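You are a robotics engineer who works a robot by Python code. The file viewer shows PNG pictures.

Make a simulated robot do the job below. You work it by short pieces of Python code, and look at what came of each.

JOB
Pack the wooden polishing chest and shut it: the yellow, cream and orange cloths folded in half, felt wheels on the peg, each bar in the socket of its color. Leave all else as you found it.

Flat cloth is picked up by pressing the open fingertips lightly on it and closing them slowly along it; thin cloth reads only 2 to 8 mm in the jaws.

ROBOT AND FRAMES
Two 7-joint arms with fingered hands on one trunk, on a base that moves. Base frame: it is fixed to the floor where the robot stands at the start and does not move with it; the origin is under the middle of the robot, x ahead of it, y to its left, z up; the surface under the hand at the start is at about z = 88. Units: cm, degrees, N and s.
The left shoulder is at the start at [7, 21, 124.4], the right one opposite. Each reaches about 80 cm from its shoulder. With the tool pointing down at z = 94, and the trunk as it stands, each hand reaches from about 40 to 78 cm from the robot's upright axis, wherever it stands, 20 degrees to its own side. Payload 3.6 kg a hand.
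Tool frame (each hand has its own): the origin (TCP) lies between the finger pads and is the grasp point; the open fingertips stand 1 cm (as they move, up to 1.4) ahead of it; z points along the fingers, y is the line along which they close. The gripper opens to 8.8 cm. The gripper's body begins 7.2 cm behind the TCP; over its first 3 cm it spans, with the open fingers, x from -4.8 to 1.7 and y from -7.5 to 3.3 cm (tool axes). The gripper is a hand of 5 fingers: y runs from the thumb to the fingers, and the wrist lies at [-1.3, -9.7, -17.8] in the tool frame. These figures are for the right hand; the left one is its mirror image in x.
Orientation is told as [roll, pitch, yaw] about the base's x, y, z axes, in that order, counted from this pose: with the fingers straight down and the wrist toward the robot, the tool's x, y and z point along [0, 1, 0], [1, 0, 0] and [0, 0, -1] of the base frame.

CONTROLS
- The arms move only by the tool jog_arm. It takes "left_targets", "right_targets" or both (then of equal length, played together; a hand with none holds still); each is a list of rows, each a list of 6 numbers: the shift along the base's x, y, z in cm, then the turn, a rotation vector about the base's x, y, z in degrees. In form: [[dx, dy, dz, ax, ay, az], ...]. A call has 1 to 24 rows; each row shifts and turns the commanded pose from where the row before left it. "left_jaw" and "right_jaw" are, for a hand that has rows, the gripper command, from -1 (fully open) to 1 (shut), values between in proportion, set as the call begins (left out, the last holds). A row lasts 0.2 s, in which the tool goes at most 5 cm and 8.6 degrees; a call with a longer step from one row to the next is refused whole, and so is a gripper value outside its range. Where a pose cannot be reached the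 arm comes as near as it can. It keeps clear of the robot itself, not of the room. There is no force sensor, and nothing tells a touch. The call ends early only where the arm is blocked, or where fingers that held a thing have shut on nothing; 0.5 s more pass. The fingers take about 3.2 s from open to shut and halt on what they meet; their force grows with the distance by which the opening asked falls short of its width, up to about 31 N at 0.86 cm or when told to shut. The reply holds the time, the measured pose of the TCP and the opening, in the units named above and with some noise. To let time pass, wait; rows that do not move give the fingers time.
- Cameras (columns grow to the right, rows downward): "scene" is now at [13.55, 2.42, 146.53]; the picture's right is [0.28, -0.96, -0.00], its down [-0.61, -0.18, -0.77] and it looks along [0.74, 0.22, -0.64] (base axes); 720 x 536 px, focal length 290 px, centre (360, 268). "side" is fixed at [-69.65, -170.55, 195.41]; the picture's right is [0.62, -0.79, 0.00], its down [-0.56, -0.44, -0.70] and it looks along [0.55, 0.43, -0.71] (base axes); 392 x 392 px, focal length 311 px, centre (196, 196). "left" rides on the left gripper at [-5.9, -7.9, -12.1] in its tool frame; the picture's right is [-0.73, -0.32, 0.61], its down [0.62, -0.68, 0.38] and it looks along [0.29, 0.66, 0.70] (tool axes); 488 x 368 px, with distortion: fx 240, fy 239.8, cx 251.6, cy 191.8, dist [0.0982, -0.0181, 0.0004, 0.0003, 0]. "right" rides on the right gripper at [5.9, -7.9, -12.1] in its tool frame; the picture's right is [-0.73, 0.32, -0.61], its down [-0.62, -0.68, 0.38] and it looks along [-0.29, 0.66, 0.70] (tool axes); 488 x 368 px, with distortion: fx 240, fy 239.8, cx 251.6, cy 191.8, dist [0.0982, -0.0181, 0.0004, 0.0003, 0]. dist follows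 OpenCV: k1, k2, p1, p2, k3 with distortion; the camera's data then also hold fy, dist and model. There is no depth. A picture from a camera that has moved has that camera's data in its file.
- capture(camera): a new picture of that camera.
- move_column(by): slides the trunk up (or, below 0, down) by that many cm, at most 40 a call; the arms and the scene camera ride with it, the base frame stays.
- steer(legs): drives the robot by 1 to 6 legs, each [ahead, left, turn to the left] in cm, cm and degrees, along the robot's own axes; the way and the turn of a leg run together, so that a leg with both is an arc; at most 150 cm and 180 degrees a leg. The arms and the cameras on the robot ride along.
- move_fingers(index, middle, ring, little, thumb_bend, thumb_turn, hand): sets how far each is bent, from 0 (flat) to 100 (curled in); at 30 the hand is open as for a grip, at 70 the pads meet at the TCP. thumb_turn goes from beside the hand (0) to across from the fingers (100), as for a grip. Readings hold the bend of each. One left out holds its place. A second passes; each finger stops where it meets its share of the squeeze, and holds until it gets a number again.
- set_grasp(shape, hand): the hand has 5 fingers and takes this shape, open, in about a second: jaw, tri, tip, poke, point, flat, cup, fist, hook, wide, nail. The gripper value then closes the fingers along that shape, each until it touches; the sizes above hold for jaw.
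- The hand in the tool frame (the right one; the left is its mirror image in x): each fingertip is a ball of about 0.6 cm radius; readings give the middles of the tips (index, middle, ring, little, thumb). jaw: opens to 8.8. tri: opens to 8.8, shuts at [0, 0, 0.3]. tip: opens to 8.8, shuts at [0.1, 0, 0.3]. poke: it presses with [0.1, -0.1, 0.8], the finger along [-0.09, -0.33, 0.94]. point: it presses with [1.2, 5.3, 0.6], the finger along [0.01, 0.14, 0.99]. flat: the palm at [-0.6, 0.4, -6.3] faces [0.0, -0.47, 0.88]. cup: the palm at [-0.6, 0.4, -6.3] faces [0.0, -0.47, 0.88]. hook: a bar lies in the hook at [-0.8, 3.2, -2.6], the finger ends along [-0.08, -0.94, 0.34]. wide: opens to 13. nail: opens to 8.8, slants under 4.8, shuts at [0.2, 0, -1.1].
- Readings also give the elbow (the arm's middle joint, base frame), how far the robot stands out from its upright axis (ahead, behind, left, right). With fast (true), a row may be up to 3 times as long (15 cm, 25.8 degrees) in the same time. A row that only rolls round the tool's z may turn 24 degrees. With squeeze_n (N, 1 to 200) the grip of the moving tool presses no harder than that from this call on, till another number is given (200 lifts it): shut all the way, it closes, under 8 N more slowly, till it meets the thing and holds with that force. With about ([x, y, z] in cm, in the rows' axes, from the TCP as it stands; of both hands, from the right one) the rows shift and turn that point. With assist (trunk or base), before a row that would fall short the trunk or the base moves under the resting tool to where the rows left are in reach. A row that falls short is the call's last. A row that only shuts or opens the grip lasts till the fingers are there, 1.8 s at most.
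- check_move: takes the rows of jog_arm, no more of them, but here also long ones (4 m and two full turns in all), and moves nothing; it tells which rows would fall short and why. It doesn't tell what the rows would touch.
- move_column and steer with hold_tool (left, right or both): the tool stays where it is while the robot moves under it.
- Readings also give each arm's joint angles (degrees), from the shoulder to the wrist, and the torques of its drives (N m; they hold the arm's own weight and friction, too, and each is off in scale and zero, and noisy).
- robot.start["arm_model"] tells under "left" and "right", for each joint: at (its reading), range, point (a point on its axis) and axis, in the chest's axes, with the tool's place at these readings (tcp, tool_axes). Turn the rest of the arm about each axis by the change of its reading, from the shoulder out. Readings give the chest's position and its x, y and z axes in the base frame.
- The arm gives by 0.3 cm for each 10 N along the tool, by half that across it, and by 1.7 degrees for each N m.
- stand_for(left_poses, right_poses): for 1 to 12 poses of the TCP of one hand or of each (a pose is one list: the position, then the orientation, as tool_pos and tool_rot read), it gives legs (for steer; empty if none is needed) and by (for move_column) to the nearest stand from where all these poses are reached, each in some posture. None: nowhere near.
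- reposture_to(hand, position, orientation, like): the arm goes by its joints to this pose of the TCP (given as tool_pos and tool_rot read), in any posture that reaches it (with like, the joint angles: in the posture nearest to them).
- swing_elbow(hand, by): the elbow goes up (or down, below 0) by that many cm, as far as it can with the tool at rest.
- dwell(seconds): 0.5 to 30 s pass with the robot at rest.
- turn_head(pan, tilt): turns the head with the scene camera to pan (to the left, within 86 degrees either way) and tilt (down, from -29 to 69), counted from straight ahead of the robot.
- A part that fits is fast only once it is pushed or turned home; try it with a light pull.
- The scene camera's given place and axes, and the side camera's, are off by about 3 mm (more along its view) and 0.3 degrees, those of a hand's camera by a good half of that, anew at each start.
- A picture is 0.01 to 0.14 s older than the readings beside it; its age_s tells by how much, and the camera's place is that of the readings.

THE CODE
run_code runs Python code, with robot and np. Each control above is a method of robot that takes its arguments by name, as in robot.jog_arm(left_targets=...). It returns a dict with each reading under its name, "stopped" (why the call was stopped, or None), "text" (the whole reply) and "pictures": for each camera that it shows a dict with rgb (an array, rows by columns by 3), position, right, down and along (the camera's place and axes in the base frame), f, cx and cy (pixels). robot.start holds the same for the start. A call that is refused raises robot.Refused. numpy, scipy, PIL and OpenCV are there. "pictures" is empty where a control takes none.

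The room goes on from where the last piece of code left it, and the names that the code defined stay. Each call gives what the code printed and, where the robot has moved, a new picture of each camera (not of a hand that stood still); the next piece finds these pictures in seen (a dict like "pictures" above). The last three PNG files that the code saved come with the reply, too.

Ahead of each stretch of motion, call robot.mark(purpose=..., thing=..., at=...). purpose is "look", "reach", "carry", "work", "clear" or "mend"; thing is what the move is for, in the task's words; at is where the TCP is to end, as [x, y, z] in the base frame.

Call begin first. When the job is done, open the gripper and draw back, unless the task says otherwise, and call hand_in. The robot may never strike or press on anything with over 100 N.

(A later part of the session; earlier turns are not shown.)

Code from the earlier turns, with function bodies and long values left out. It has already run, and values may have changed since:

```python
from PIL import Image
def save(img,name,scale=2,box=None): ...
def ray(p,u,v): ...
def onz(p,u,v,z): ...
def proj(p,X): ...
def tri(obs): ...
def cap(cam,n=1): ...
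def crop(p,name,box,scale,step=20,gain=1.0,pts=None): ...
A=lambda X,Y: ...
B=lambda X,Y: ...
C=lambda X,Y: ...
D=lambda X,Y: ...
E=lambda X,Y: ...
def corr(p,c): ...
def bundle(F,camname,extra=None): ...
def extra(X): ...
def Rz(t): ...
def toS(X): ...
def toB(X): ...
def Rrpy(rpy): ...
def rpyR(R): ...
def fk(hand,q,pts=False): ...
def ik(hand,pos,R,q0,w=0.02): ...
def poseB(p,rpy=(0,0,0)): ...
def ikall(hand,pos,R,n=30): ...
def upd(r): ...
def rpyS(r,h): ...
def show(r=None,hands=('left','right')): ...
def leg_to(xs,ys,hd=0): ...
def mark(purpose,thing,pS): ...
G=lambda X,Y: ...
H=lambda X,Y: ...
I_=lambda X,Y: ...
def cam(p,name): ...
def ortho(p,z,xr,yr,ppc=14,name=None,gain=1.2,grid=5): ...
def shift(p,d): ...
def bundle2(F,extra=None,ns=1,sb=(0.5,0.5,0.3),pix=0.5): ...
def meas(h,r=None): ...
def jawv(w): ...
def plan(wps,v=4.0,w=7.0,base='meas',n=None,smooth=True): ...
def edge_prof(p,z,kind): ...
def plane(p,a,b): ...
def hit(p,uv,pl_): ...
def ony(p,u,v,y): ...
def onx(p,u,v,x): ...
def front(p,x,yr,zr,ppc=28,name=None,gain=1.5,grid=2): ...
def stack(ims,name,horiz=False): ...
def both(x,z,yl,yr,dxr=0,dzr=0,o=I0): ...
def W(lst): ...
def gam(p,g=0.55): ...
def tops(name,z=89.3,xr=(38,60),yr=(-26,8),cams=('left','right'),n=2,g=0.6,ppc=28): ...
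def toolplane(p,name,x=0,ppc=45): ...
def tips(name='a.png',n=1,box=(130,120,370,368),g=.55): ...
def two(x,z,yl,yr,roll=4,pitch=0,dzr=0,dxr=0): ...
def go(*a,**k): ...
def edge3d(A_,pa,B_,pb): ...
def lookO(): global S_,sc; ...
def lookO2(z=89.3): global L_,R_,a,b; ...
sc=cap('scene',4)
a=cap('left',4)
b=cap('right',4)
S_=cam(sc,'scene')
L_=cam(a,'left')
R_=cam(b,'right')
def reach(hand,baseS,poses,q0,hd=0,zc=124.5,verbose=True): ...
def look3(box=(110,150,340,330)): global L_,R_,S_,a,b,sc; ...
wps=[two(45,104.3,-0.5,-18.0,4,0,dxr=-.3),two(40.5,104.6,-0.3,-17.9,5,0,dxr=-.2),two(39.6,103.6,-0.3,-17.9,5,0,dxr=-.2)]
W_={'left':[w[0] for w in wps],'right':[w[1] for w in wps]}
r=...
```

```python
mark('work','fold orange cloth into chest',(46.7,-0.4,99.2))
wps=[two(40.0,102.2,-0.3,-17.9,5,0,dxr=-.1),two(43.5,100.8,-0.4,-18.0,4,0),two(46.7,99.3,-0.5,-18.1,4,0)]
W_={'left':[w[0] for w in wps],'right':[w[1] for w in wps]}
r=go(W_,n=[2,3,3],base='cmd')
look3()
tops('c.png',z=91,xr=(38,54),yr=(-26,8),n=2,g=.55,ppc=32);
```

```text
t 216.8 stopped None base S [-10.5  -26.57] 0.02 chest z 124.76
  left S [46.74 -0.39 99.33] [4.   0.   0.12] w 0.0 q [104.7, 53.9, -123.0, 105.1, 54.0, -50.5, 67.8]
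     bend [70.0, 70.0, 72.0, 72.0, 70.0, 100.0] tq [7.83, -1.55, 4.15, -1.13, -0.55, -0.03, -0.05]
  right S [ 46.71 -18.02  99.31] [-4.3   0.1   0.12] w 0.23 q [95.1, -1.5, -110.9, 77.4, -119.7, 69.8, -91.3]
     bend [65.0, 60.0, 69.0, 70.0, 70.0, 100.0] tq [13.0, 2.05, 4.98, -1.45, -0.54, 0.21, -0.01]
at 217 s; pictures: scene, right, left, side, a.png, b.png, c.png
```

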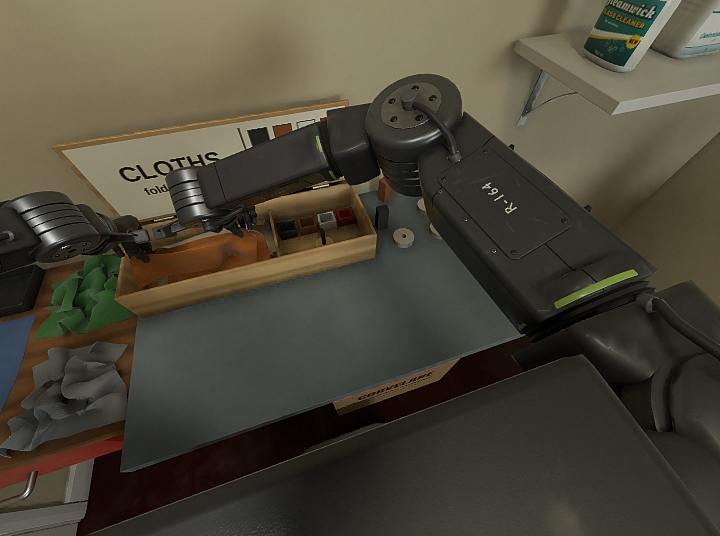

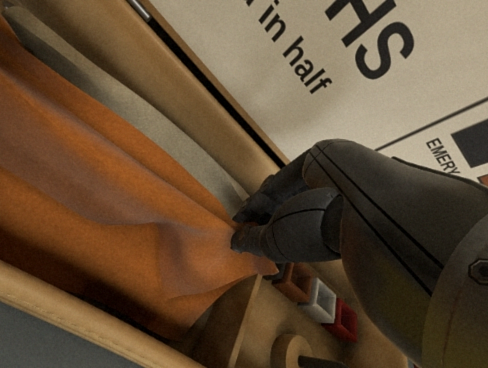

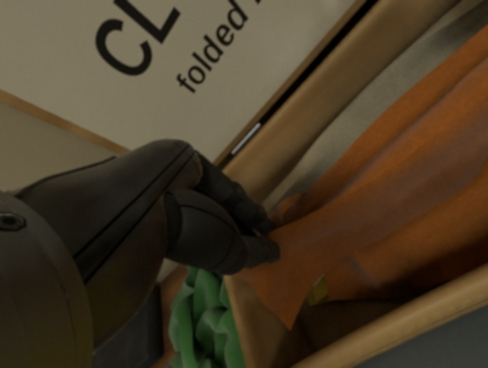

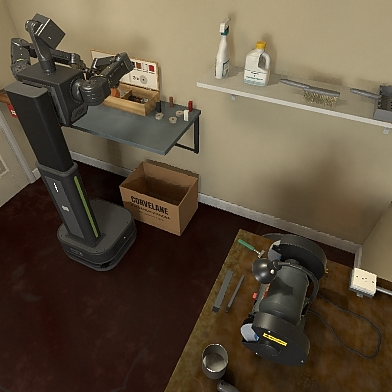

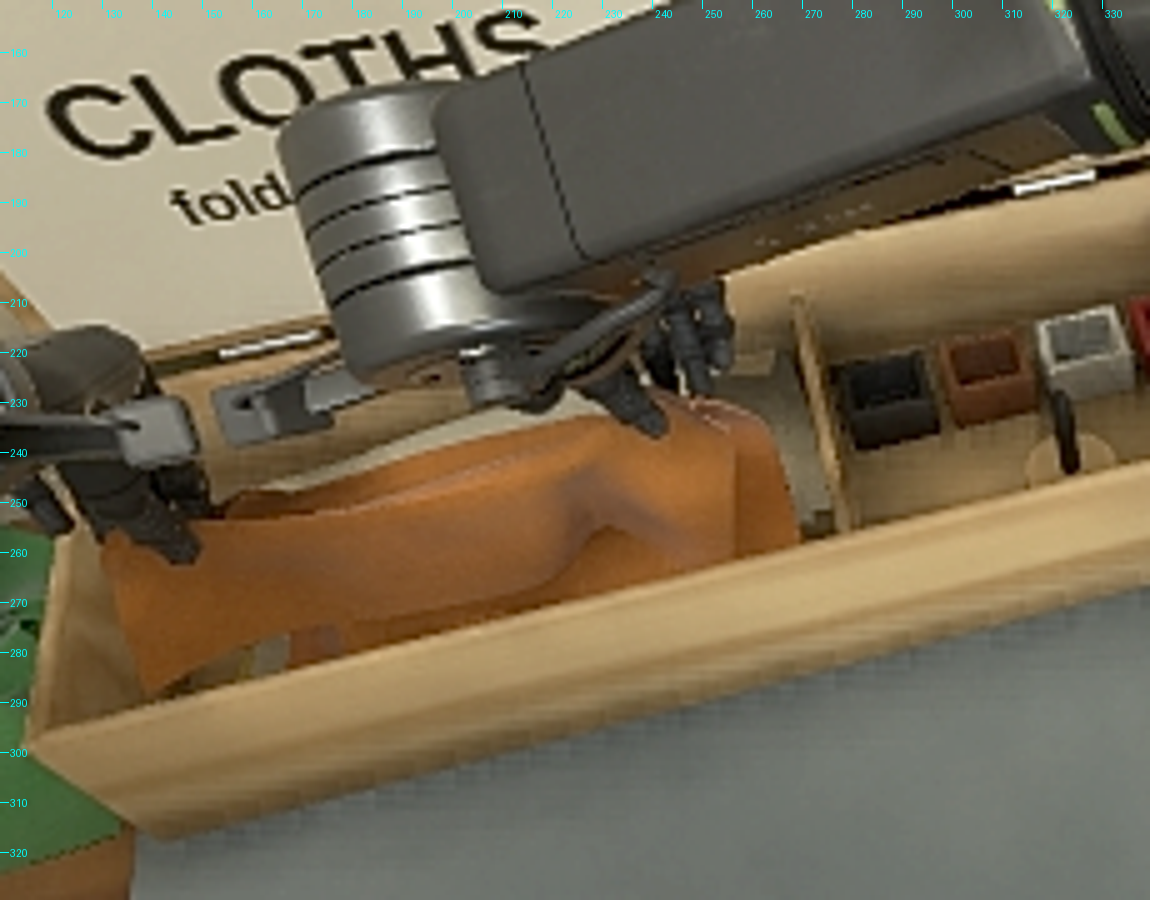

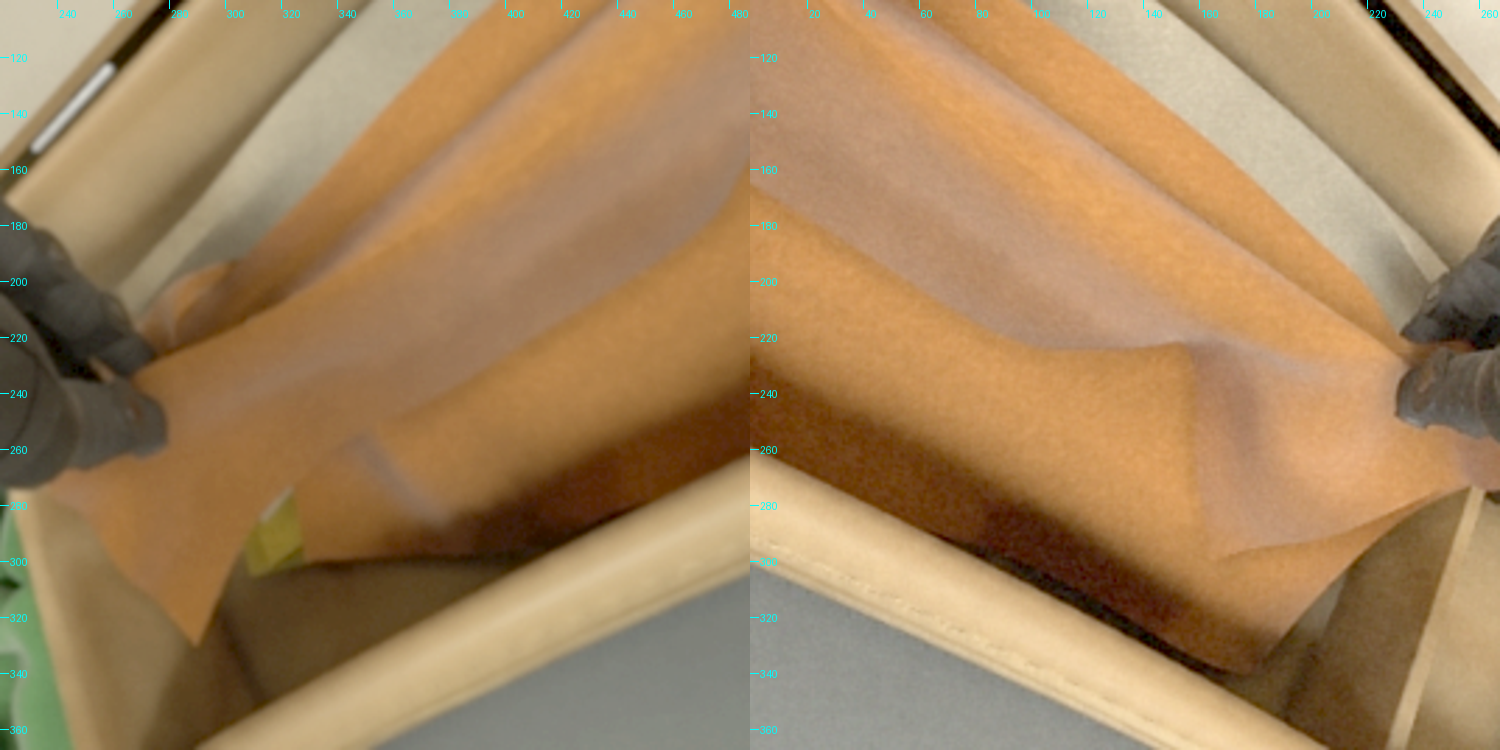

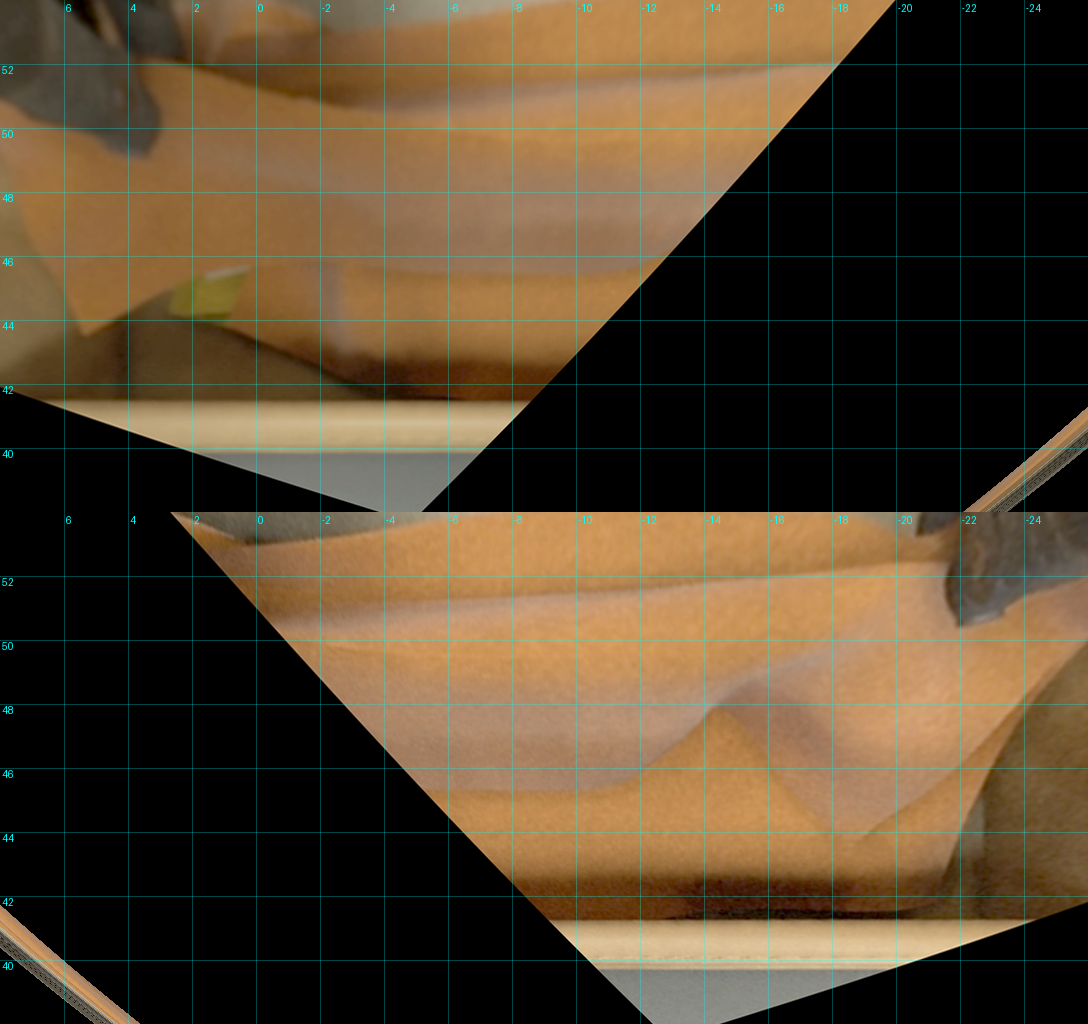

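```python
L_w=[([44.5,-0.6,99.0],(4,0,0)),([42.7,-0.7,98.5],(4,0,0)),([42.8,-0.8,97.3],(4,0,0)),([46.0,-0.9,95.7],(4,0,0))]
R_w=[([44.5,-18.2,100.2],(-4,0,0)),([42.7,-18.3,100.0],(-4,0,0)),([42.8,-18.4,98.7],(-4,0,0)),([46.8,-18.5,96.8],(-4,0,0))]
r=go({'left':L_w,'right':R_w},n=[2,2,2,4],base='cmd')
look3()
tops('c.png',z=91.3,xr=(38,56),yr=(-26,8),n=2,g=.55,ppc=30);
```

```text
t 219.8 stopped None base S [-10.5  -26.57] 0.02 chest z 124.59
  left S [46.02 -0.85 95.68] [4.   0.   0.12] w 0.0 q [99.5, 53.2, -122.8, 105.0, 47.6, -49.3, 72.7]
     bend [70.0, 70.0, 72.0, 72.0, 70.0, 100.0] tq [7.62, -0.35, 4.16, -0.59, -0.5, -0.12, -0.08]
  right S [ 46.76 -18.39  96.79] [-4.3   0.1   0.12] w 0.23 q [92.0, -1.3, -111.6, 76.6, -122.7, 68.9, -90.6]
     bend [65.0, 60.0, 69.0, 70.0, 70.0, 100.0] tq [12.95, 1.02, 4.96, -1.3, -0.51, 0.22, -0.01]
at 220 s; pictures: scene, right, left, side, a.png, b.png, c.png
```

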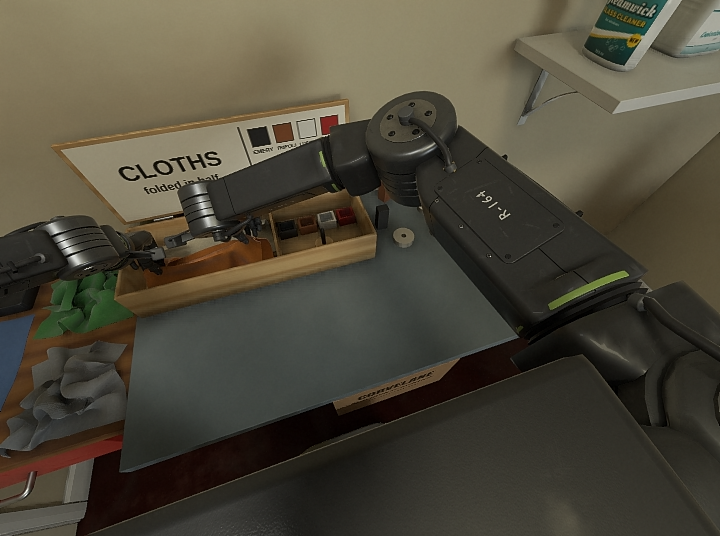

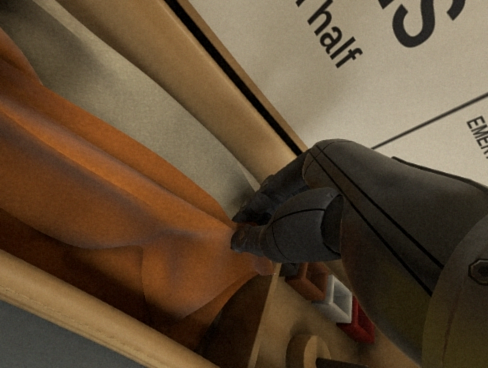

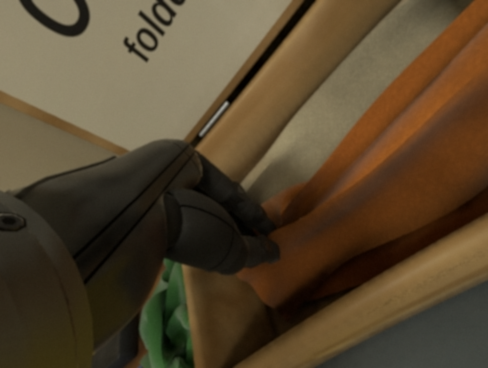

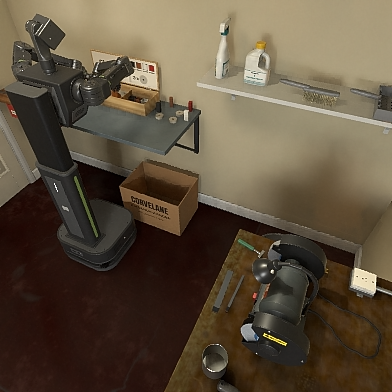

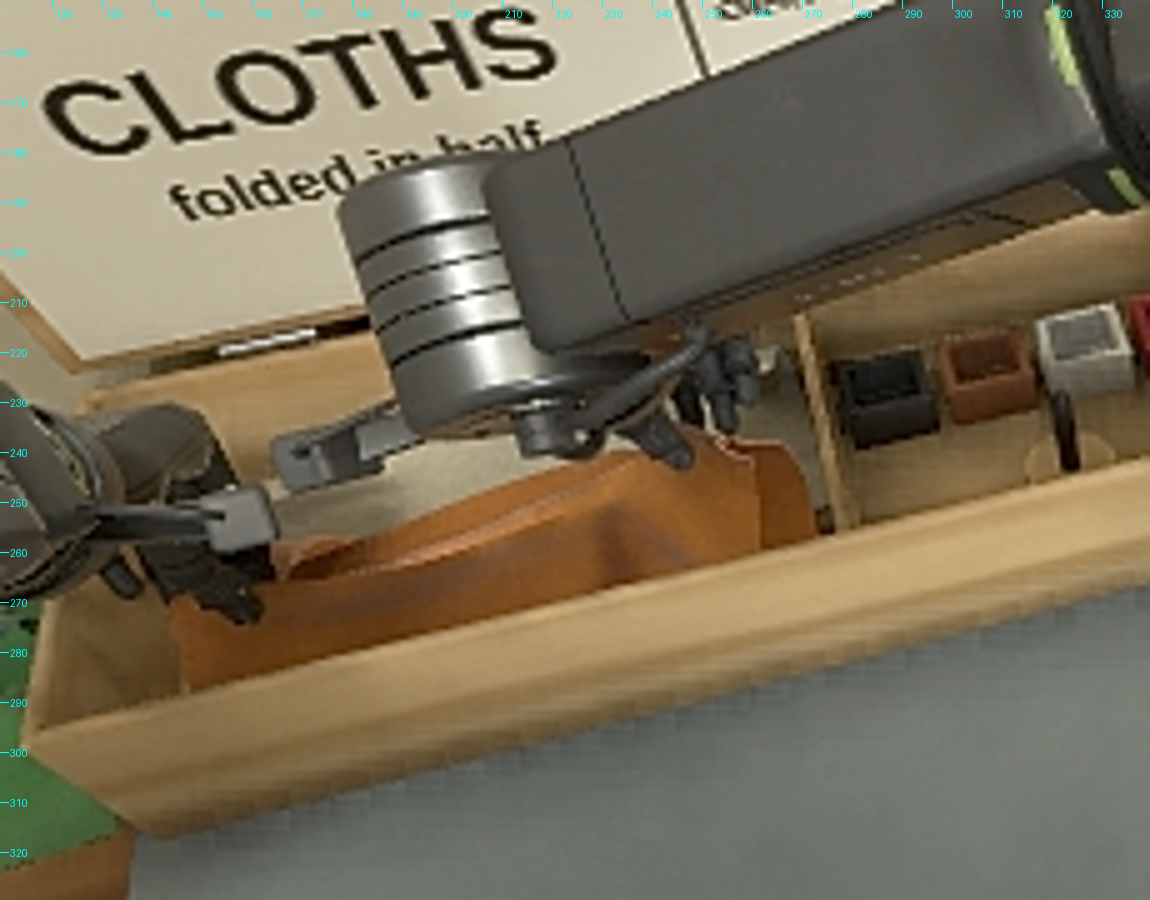

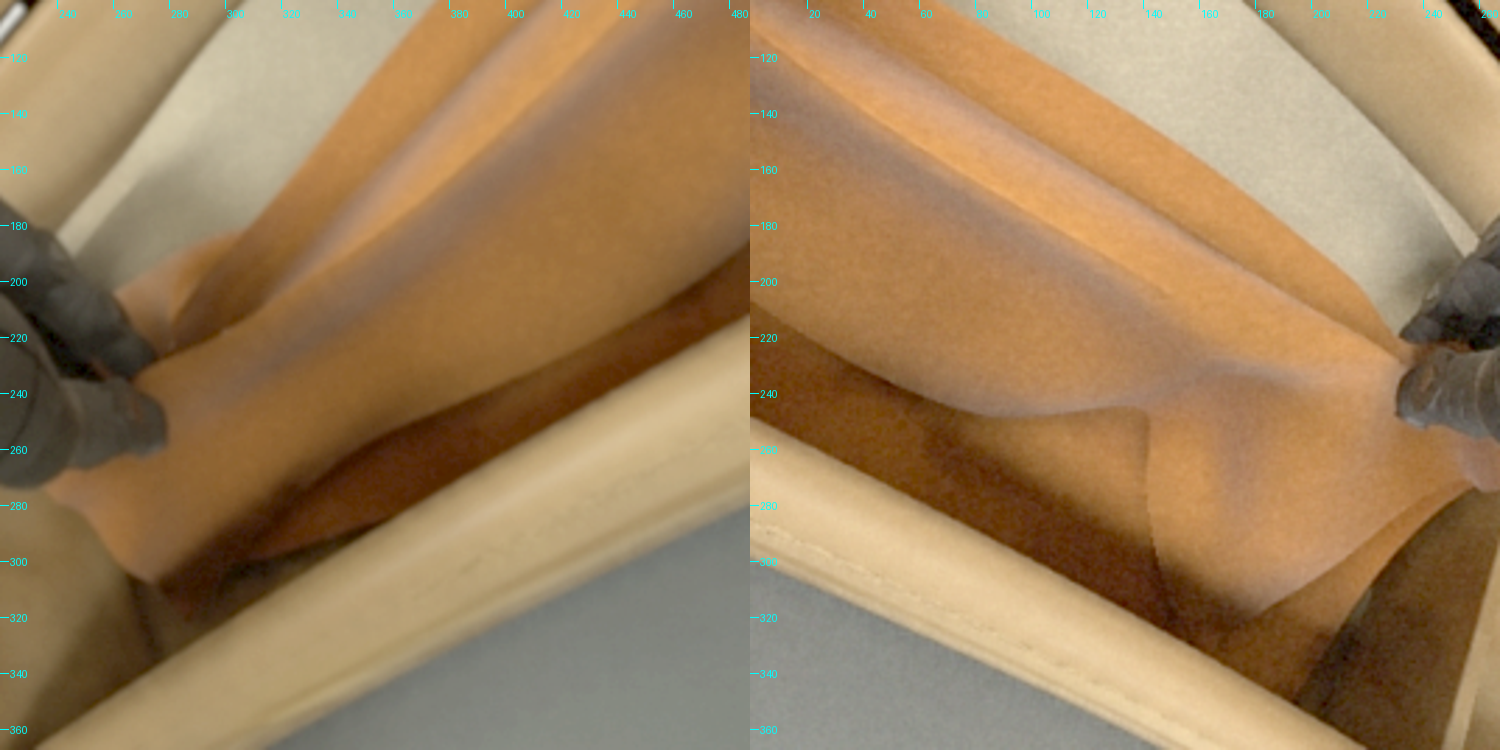

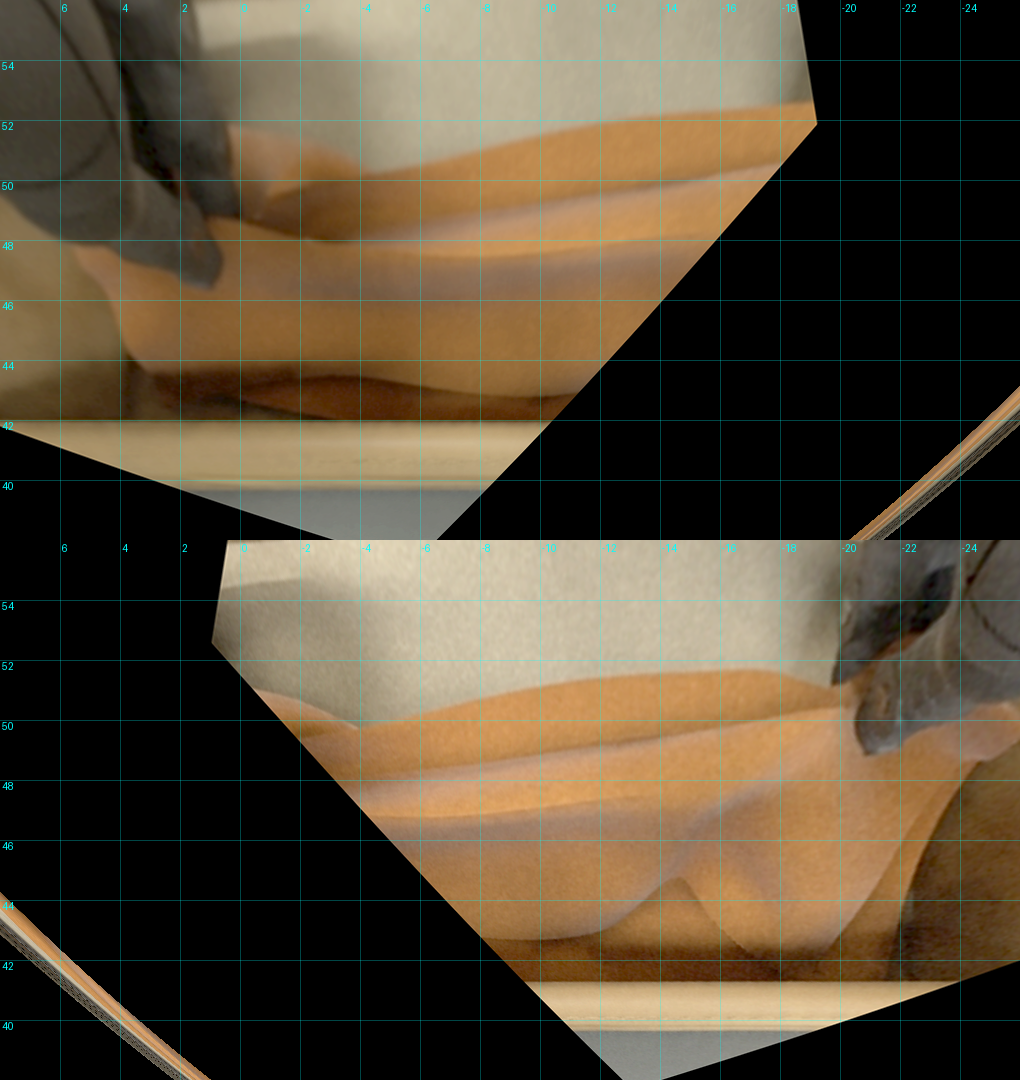

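```python
L_w=[([47.8,-0.9,94.5],(4,2,0)),([48.6,-0.9,93.4],(4,4,0))]
R_w=[([49.3,-18.6,95.2],(-4,2,0)),([50.3,-18.7,93.9],(-4,4,0))]
r=go({'left':L_w,'right':R_w},n=[2,2],base='cmd')
look3()
tops('c.png',z=91.8,xr=(38,58),yr=(-26,8),n=2,g=.55,ppc=30);
```

```text
t 221.1 stopped None base S [-10.5  -26.57] 0.02 chest z 124.65
  left S [48.7  -0.82 93.41] [3.7  3.9  0.12] w 0.0 q [97.7, 46.7, -124.6, 93.7, 56.7, -44.2, 66.4]
     bend [70.0, 70.0, 72.0, 72.0, 70.0, 100.0] tq [8.94, 0.4, 3.66, -0.95, -0.55, -0.29, -0.13]
  right S [ 50.36 -18.56  93.88] [-4.    3.9   0.22] w 0.23 q [80.8, -3.5, -100.4, 60.0, -127.2, 68.3, -106.3]
     bend [65.0, 60.0, 69.0, 70.0, 70.0, 100.0] tq [13.76, 0.83, 4.47, -0.2, -0.63, 0.23, -0.01]
at 221 s; pictures: scene, right, left, side, a.png, b.png, c.png
```

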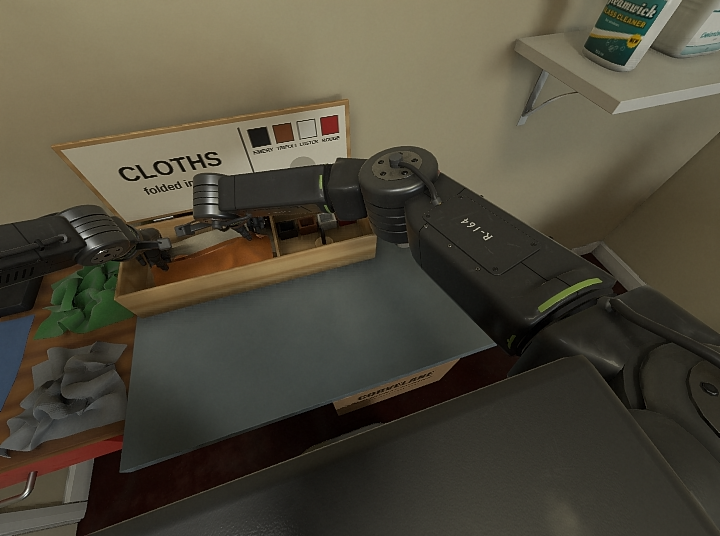

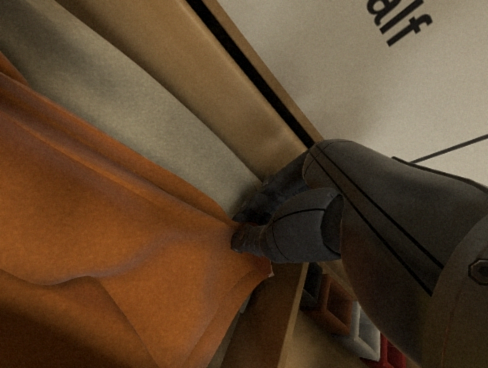

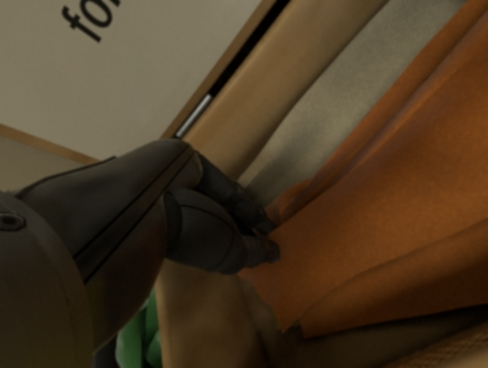

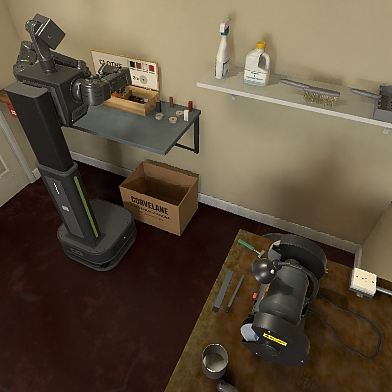

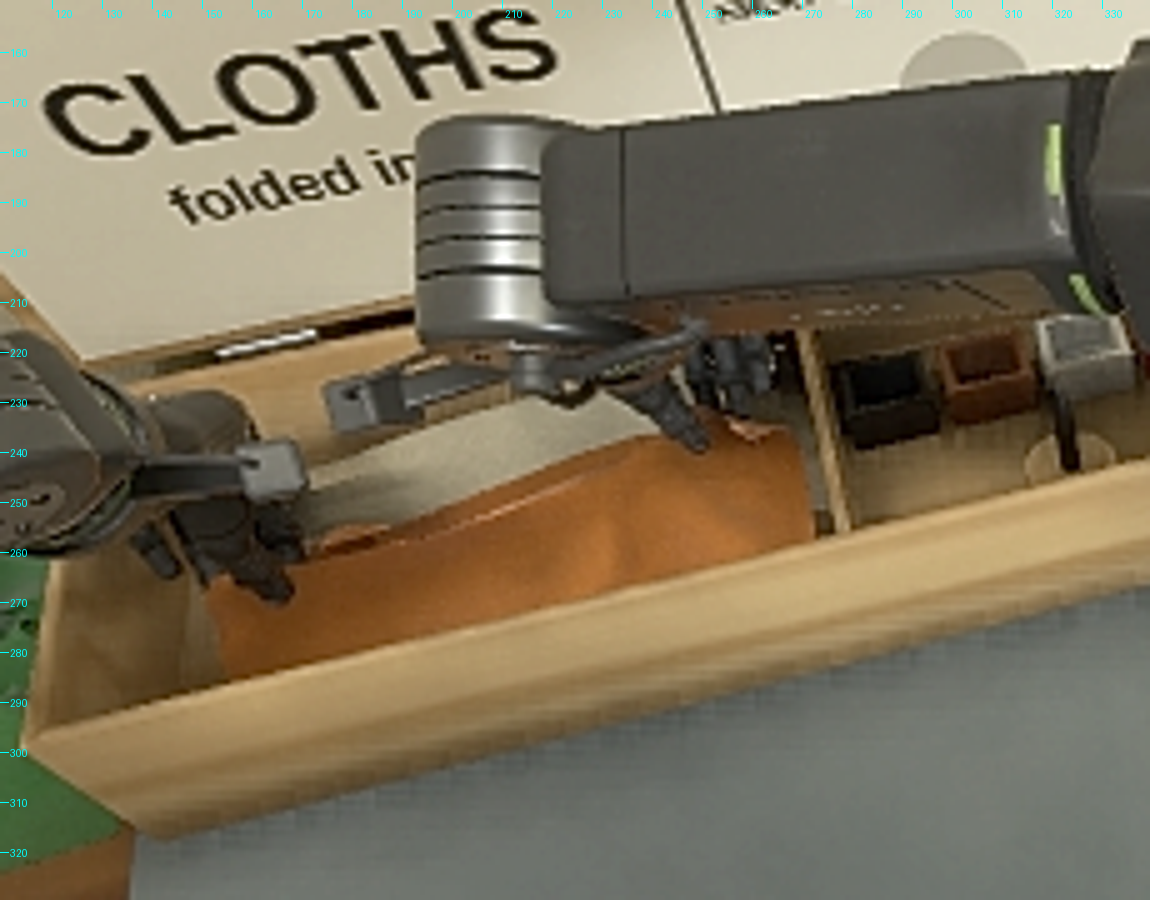

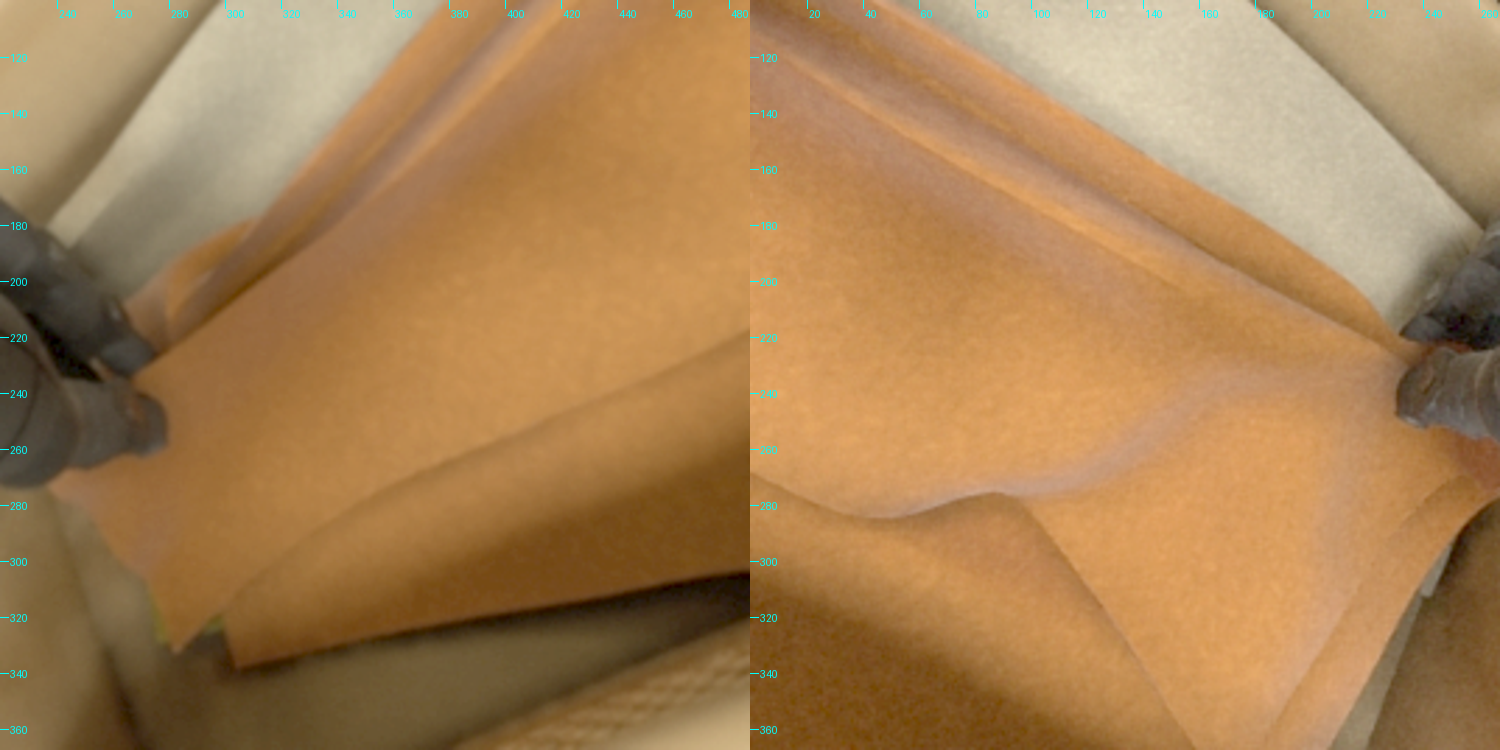

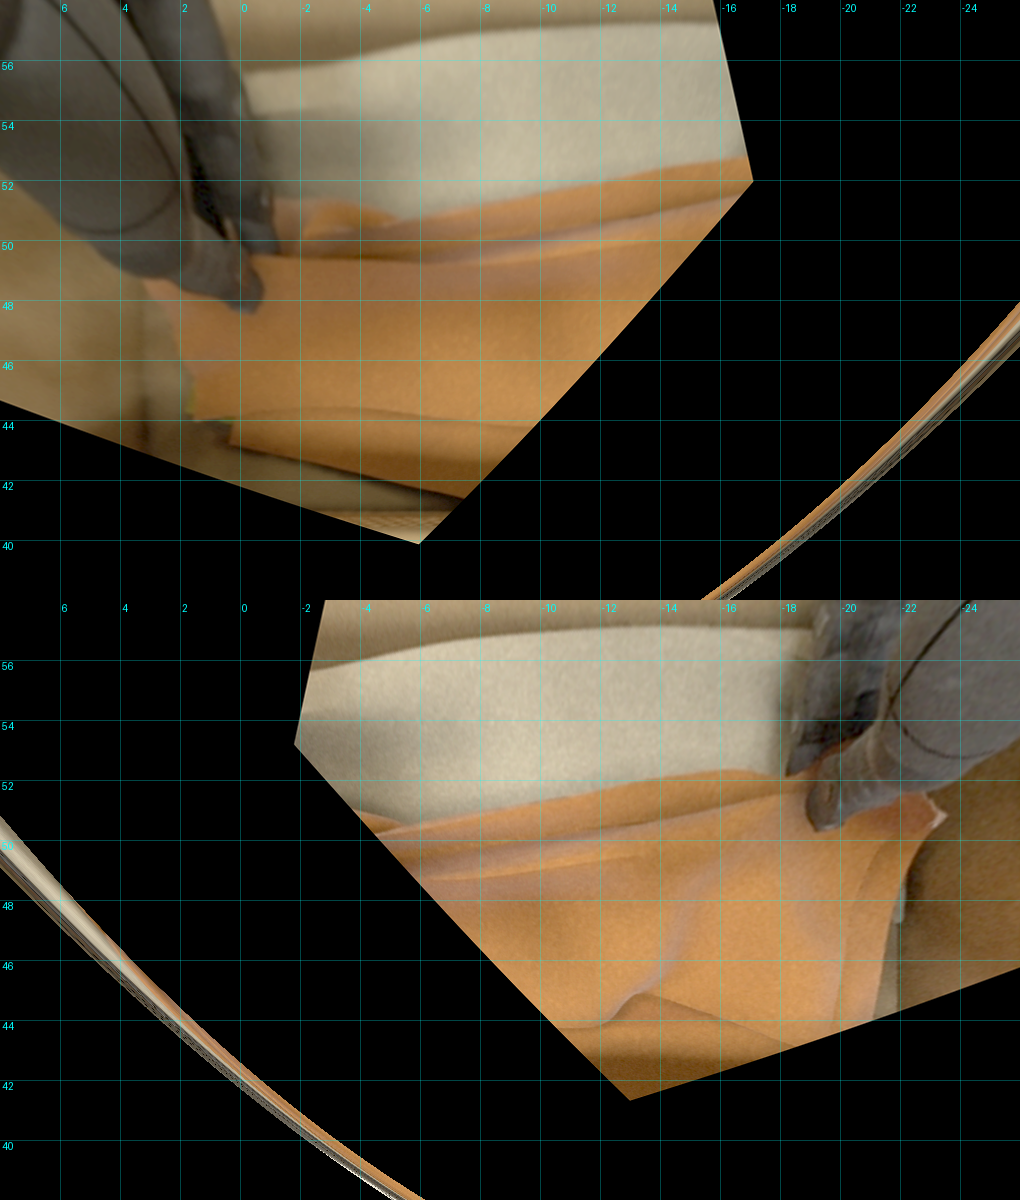

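```python
mark('clear','orange cloth',(48.5,-0.9,98))
L_w=[([48.6,-0.9,93.4],(4,3,0)),([48.6,-0.9,98],(4,0,0))]
R_w=[([49.8,-18.7,94.0],(-4,3,0)),([49.0,-18.5,98.5],(-4,0,0))]
r=go({'left':L_w,'right':R_w},n=[6,3],base='cmd',jaw=jawv(3.6),squeeze_n=6)
look3()
tops('c.png',z=92,xr=(38,60),yr=(-26,8),n=2,g=.55,ppc=28);
```

```text
t 223.5 stopped None base S [-10.5  -26.57] 0.02 chest z 124.8
  left S [48.66 -0.75 97.95] [ 3.9  -0.1   0.12] w 3.51 q [102.2, 50.3, -123.0, 99.7, 54.2, -47.7, 67.8]
     bend [53.0, 54.0, 53.0, 54.0, 53.0, 100.0] tq [9.02, -0.9, 4.87, -0.01, -0.29, 0.05, -0.06]
  right S [ 48.96 -18.38  98.47] [-4.2  -0.1   0.22] w 3.59 q [87.9, -0.7, -103.3, 71.4, -126.5, 71.9, -98.5]
     bend [54.0, 54.0, 54.0, 54.0, 53.0, 100.0] tq [14.06, 0.07, 5.37, -0.01, -0.52, 0.07, 0.03]
at 223 s; pictures: scene, right, left, side, a.png, b.png, c.png
```

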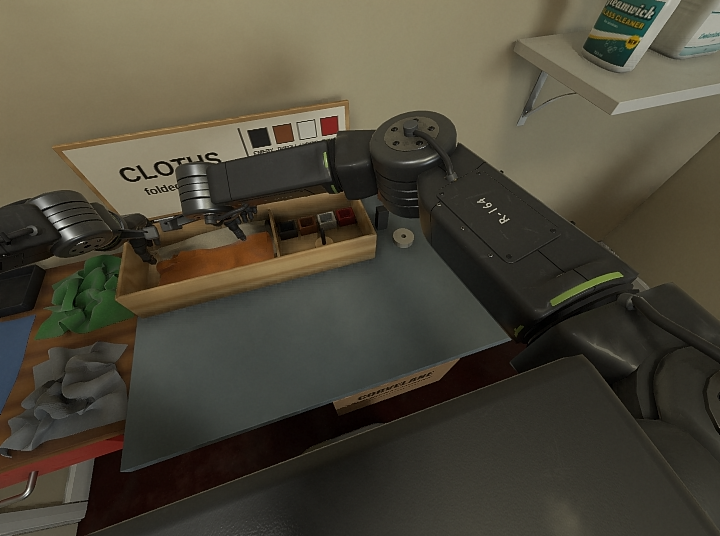

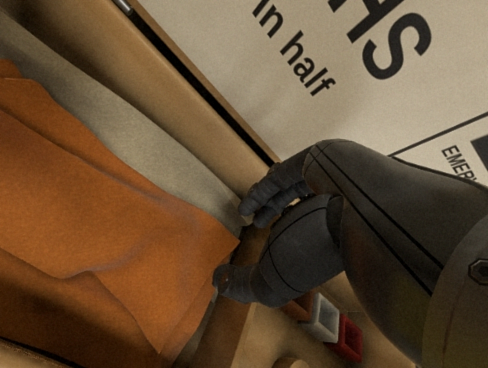

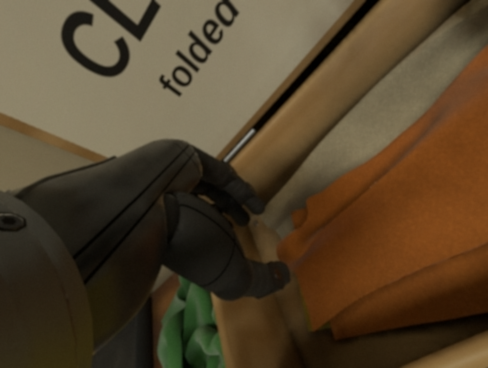

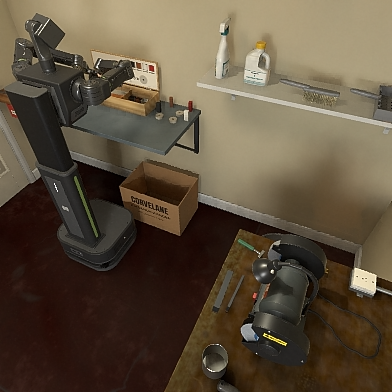

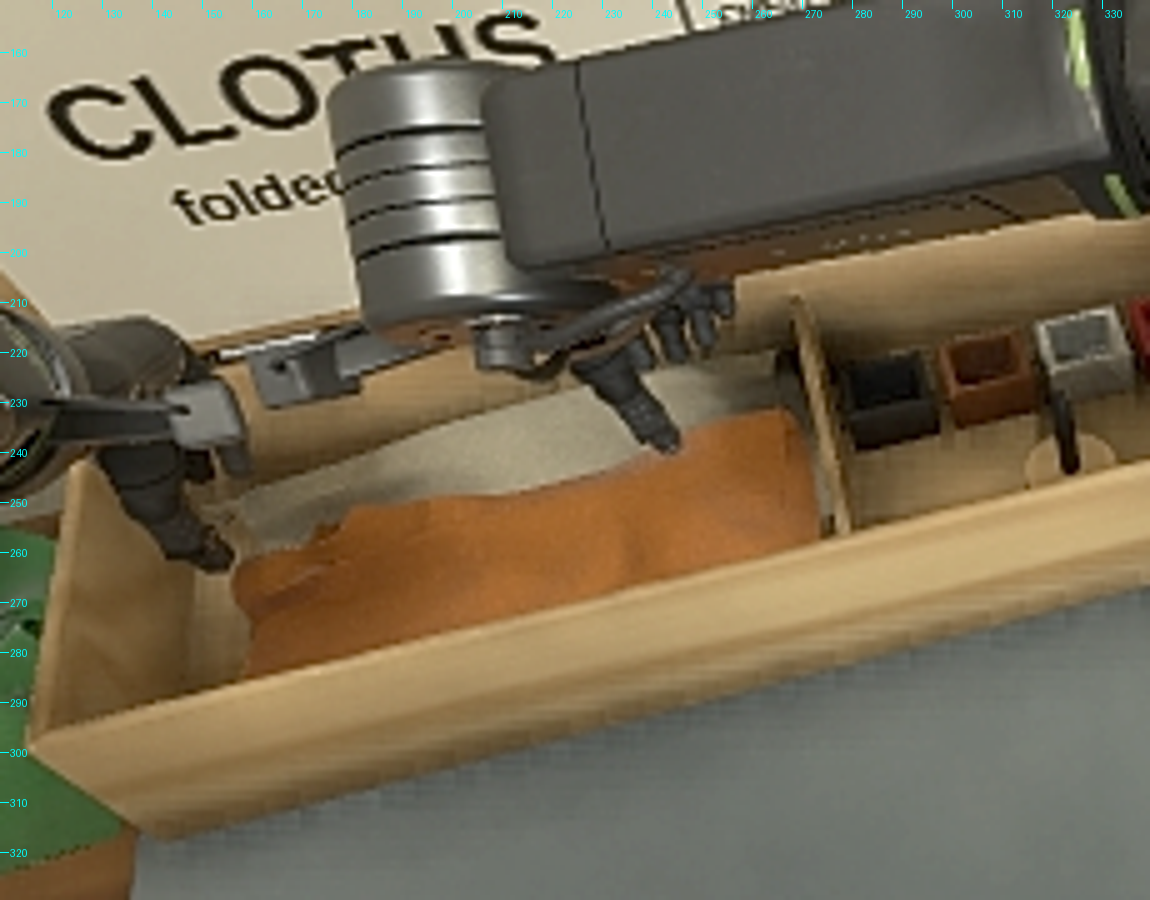

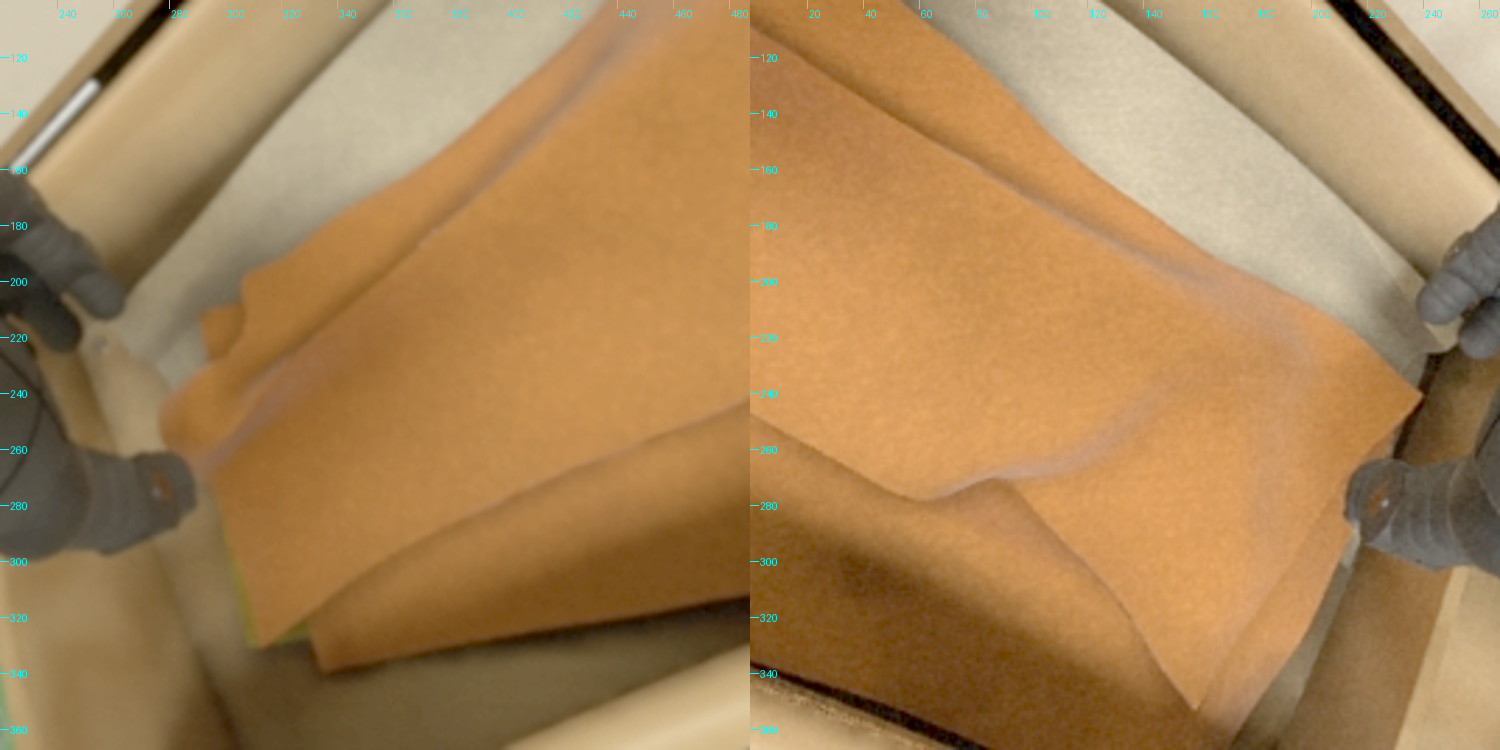

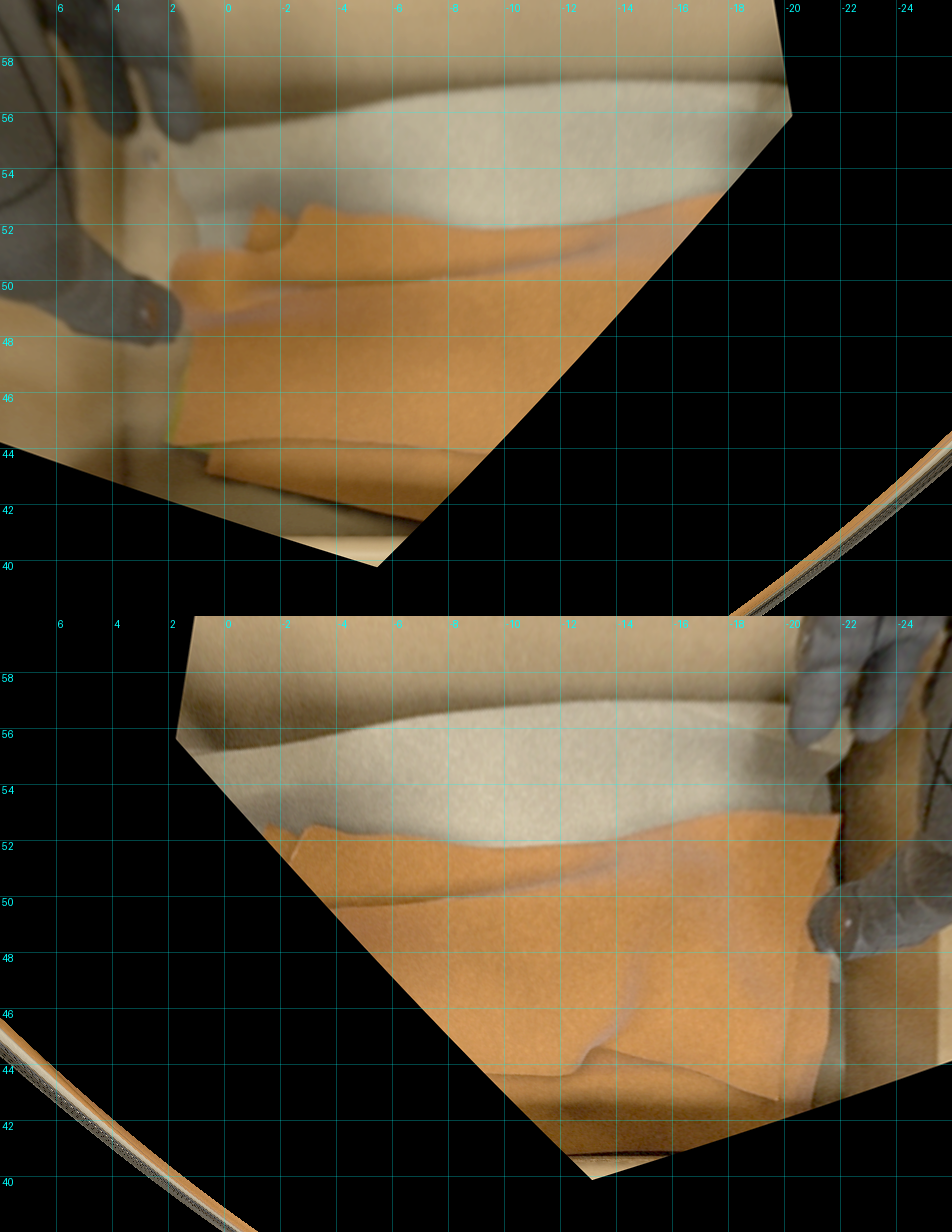

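```python
mark('reach','orange cloth',(48.8,-5,91.2))
L_w=[([48.8,-4.8,95.5],(0,-2,0)),([48.8,-5.0,91.5],(0,-2,0))]
R_w=[([48.5,-21.5,100.5],(-2,0,0)),([48.0,-22.5,101],(0,0,0))]
r=go({'left':L_w,'right':R_w},n=[2,4],base='cmd')
print(r['left_fingertips'])
look3()
tops('c.png',z=91.3,xr=(38,60),yr=(-26,8),n=2,g=.55,ppc=28);
```

```text
t 225.1 stopped None base S [-10.5  -26.57] 0.02 chest z 124.39
  left S [48.82 -4.86 91.49] [ 0.   -1.8  -0.28] w 3.51 q [92.5, 45.0, -121.9, 96.4, 42.3, -42.9, 81.0]
     bend [53.0, 54.0, 53.0, 54.0, 53.0, 100.0] tq [8.76, 0.34, 4.58, 0.16, -0.44, 0.02, 0.02]
  right S [ 48.05 -22.43 101.06] [-0.2   0.1   0.12] w 3.59 q [91.1, 10.4, -101.2, 85.0, -125.6, 72.0, -96.1]
     bend [54.0, 54.0, 54.0, 54.0, 53.0, 100.0] tq [13.11, 0.0, 5.93, -0.54, -0.42, -0.1, -0.02]
[[-0.52, 2.43, 0.37], [0.86, 2.43, 0.3], [2.27, 2.55, -0.03], [3.53, 2.6, -1.01], [0.05, -2.61, 0.18]]
at 225 s; pictures: scene, right, left, side, a.png, b.png, c.png
```

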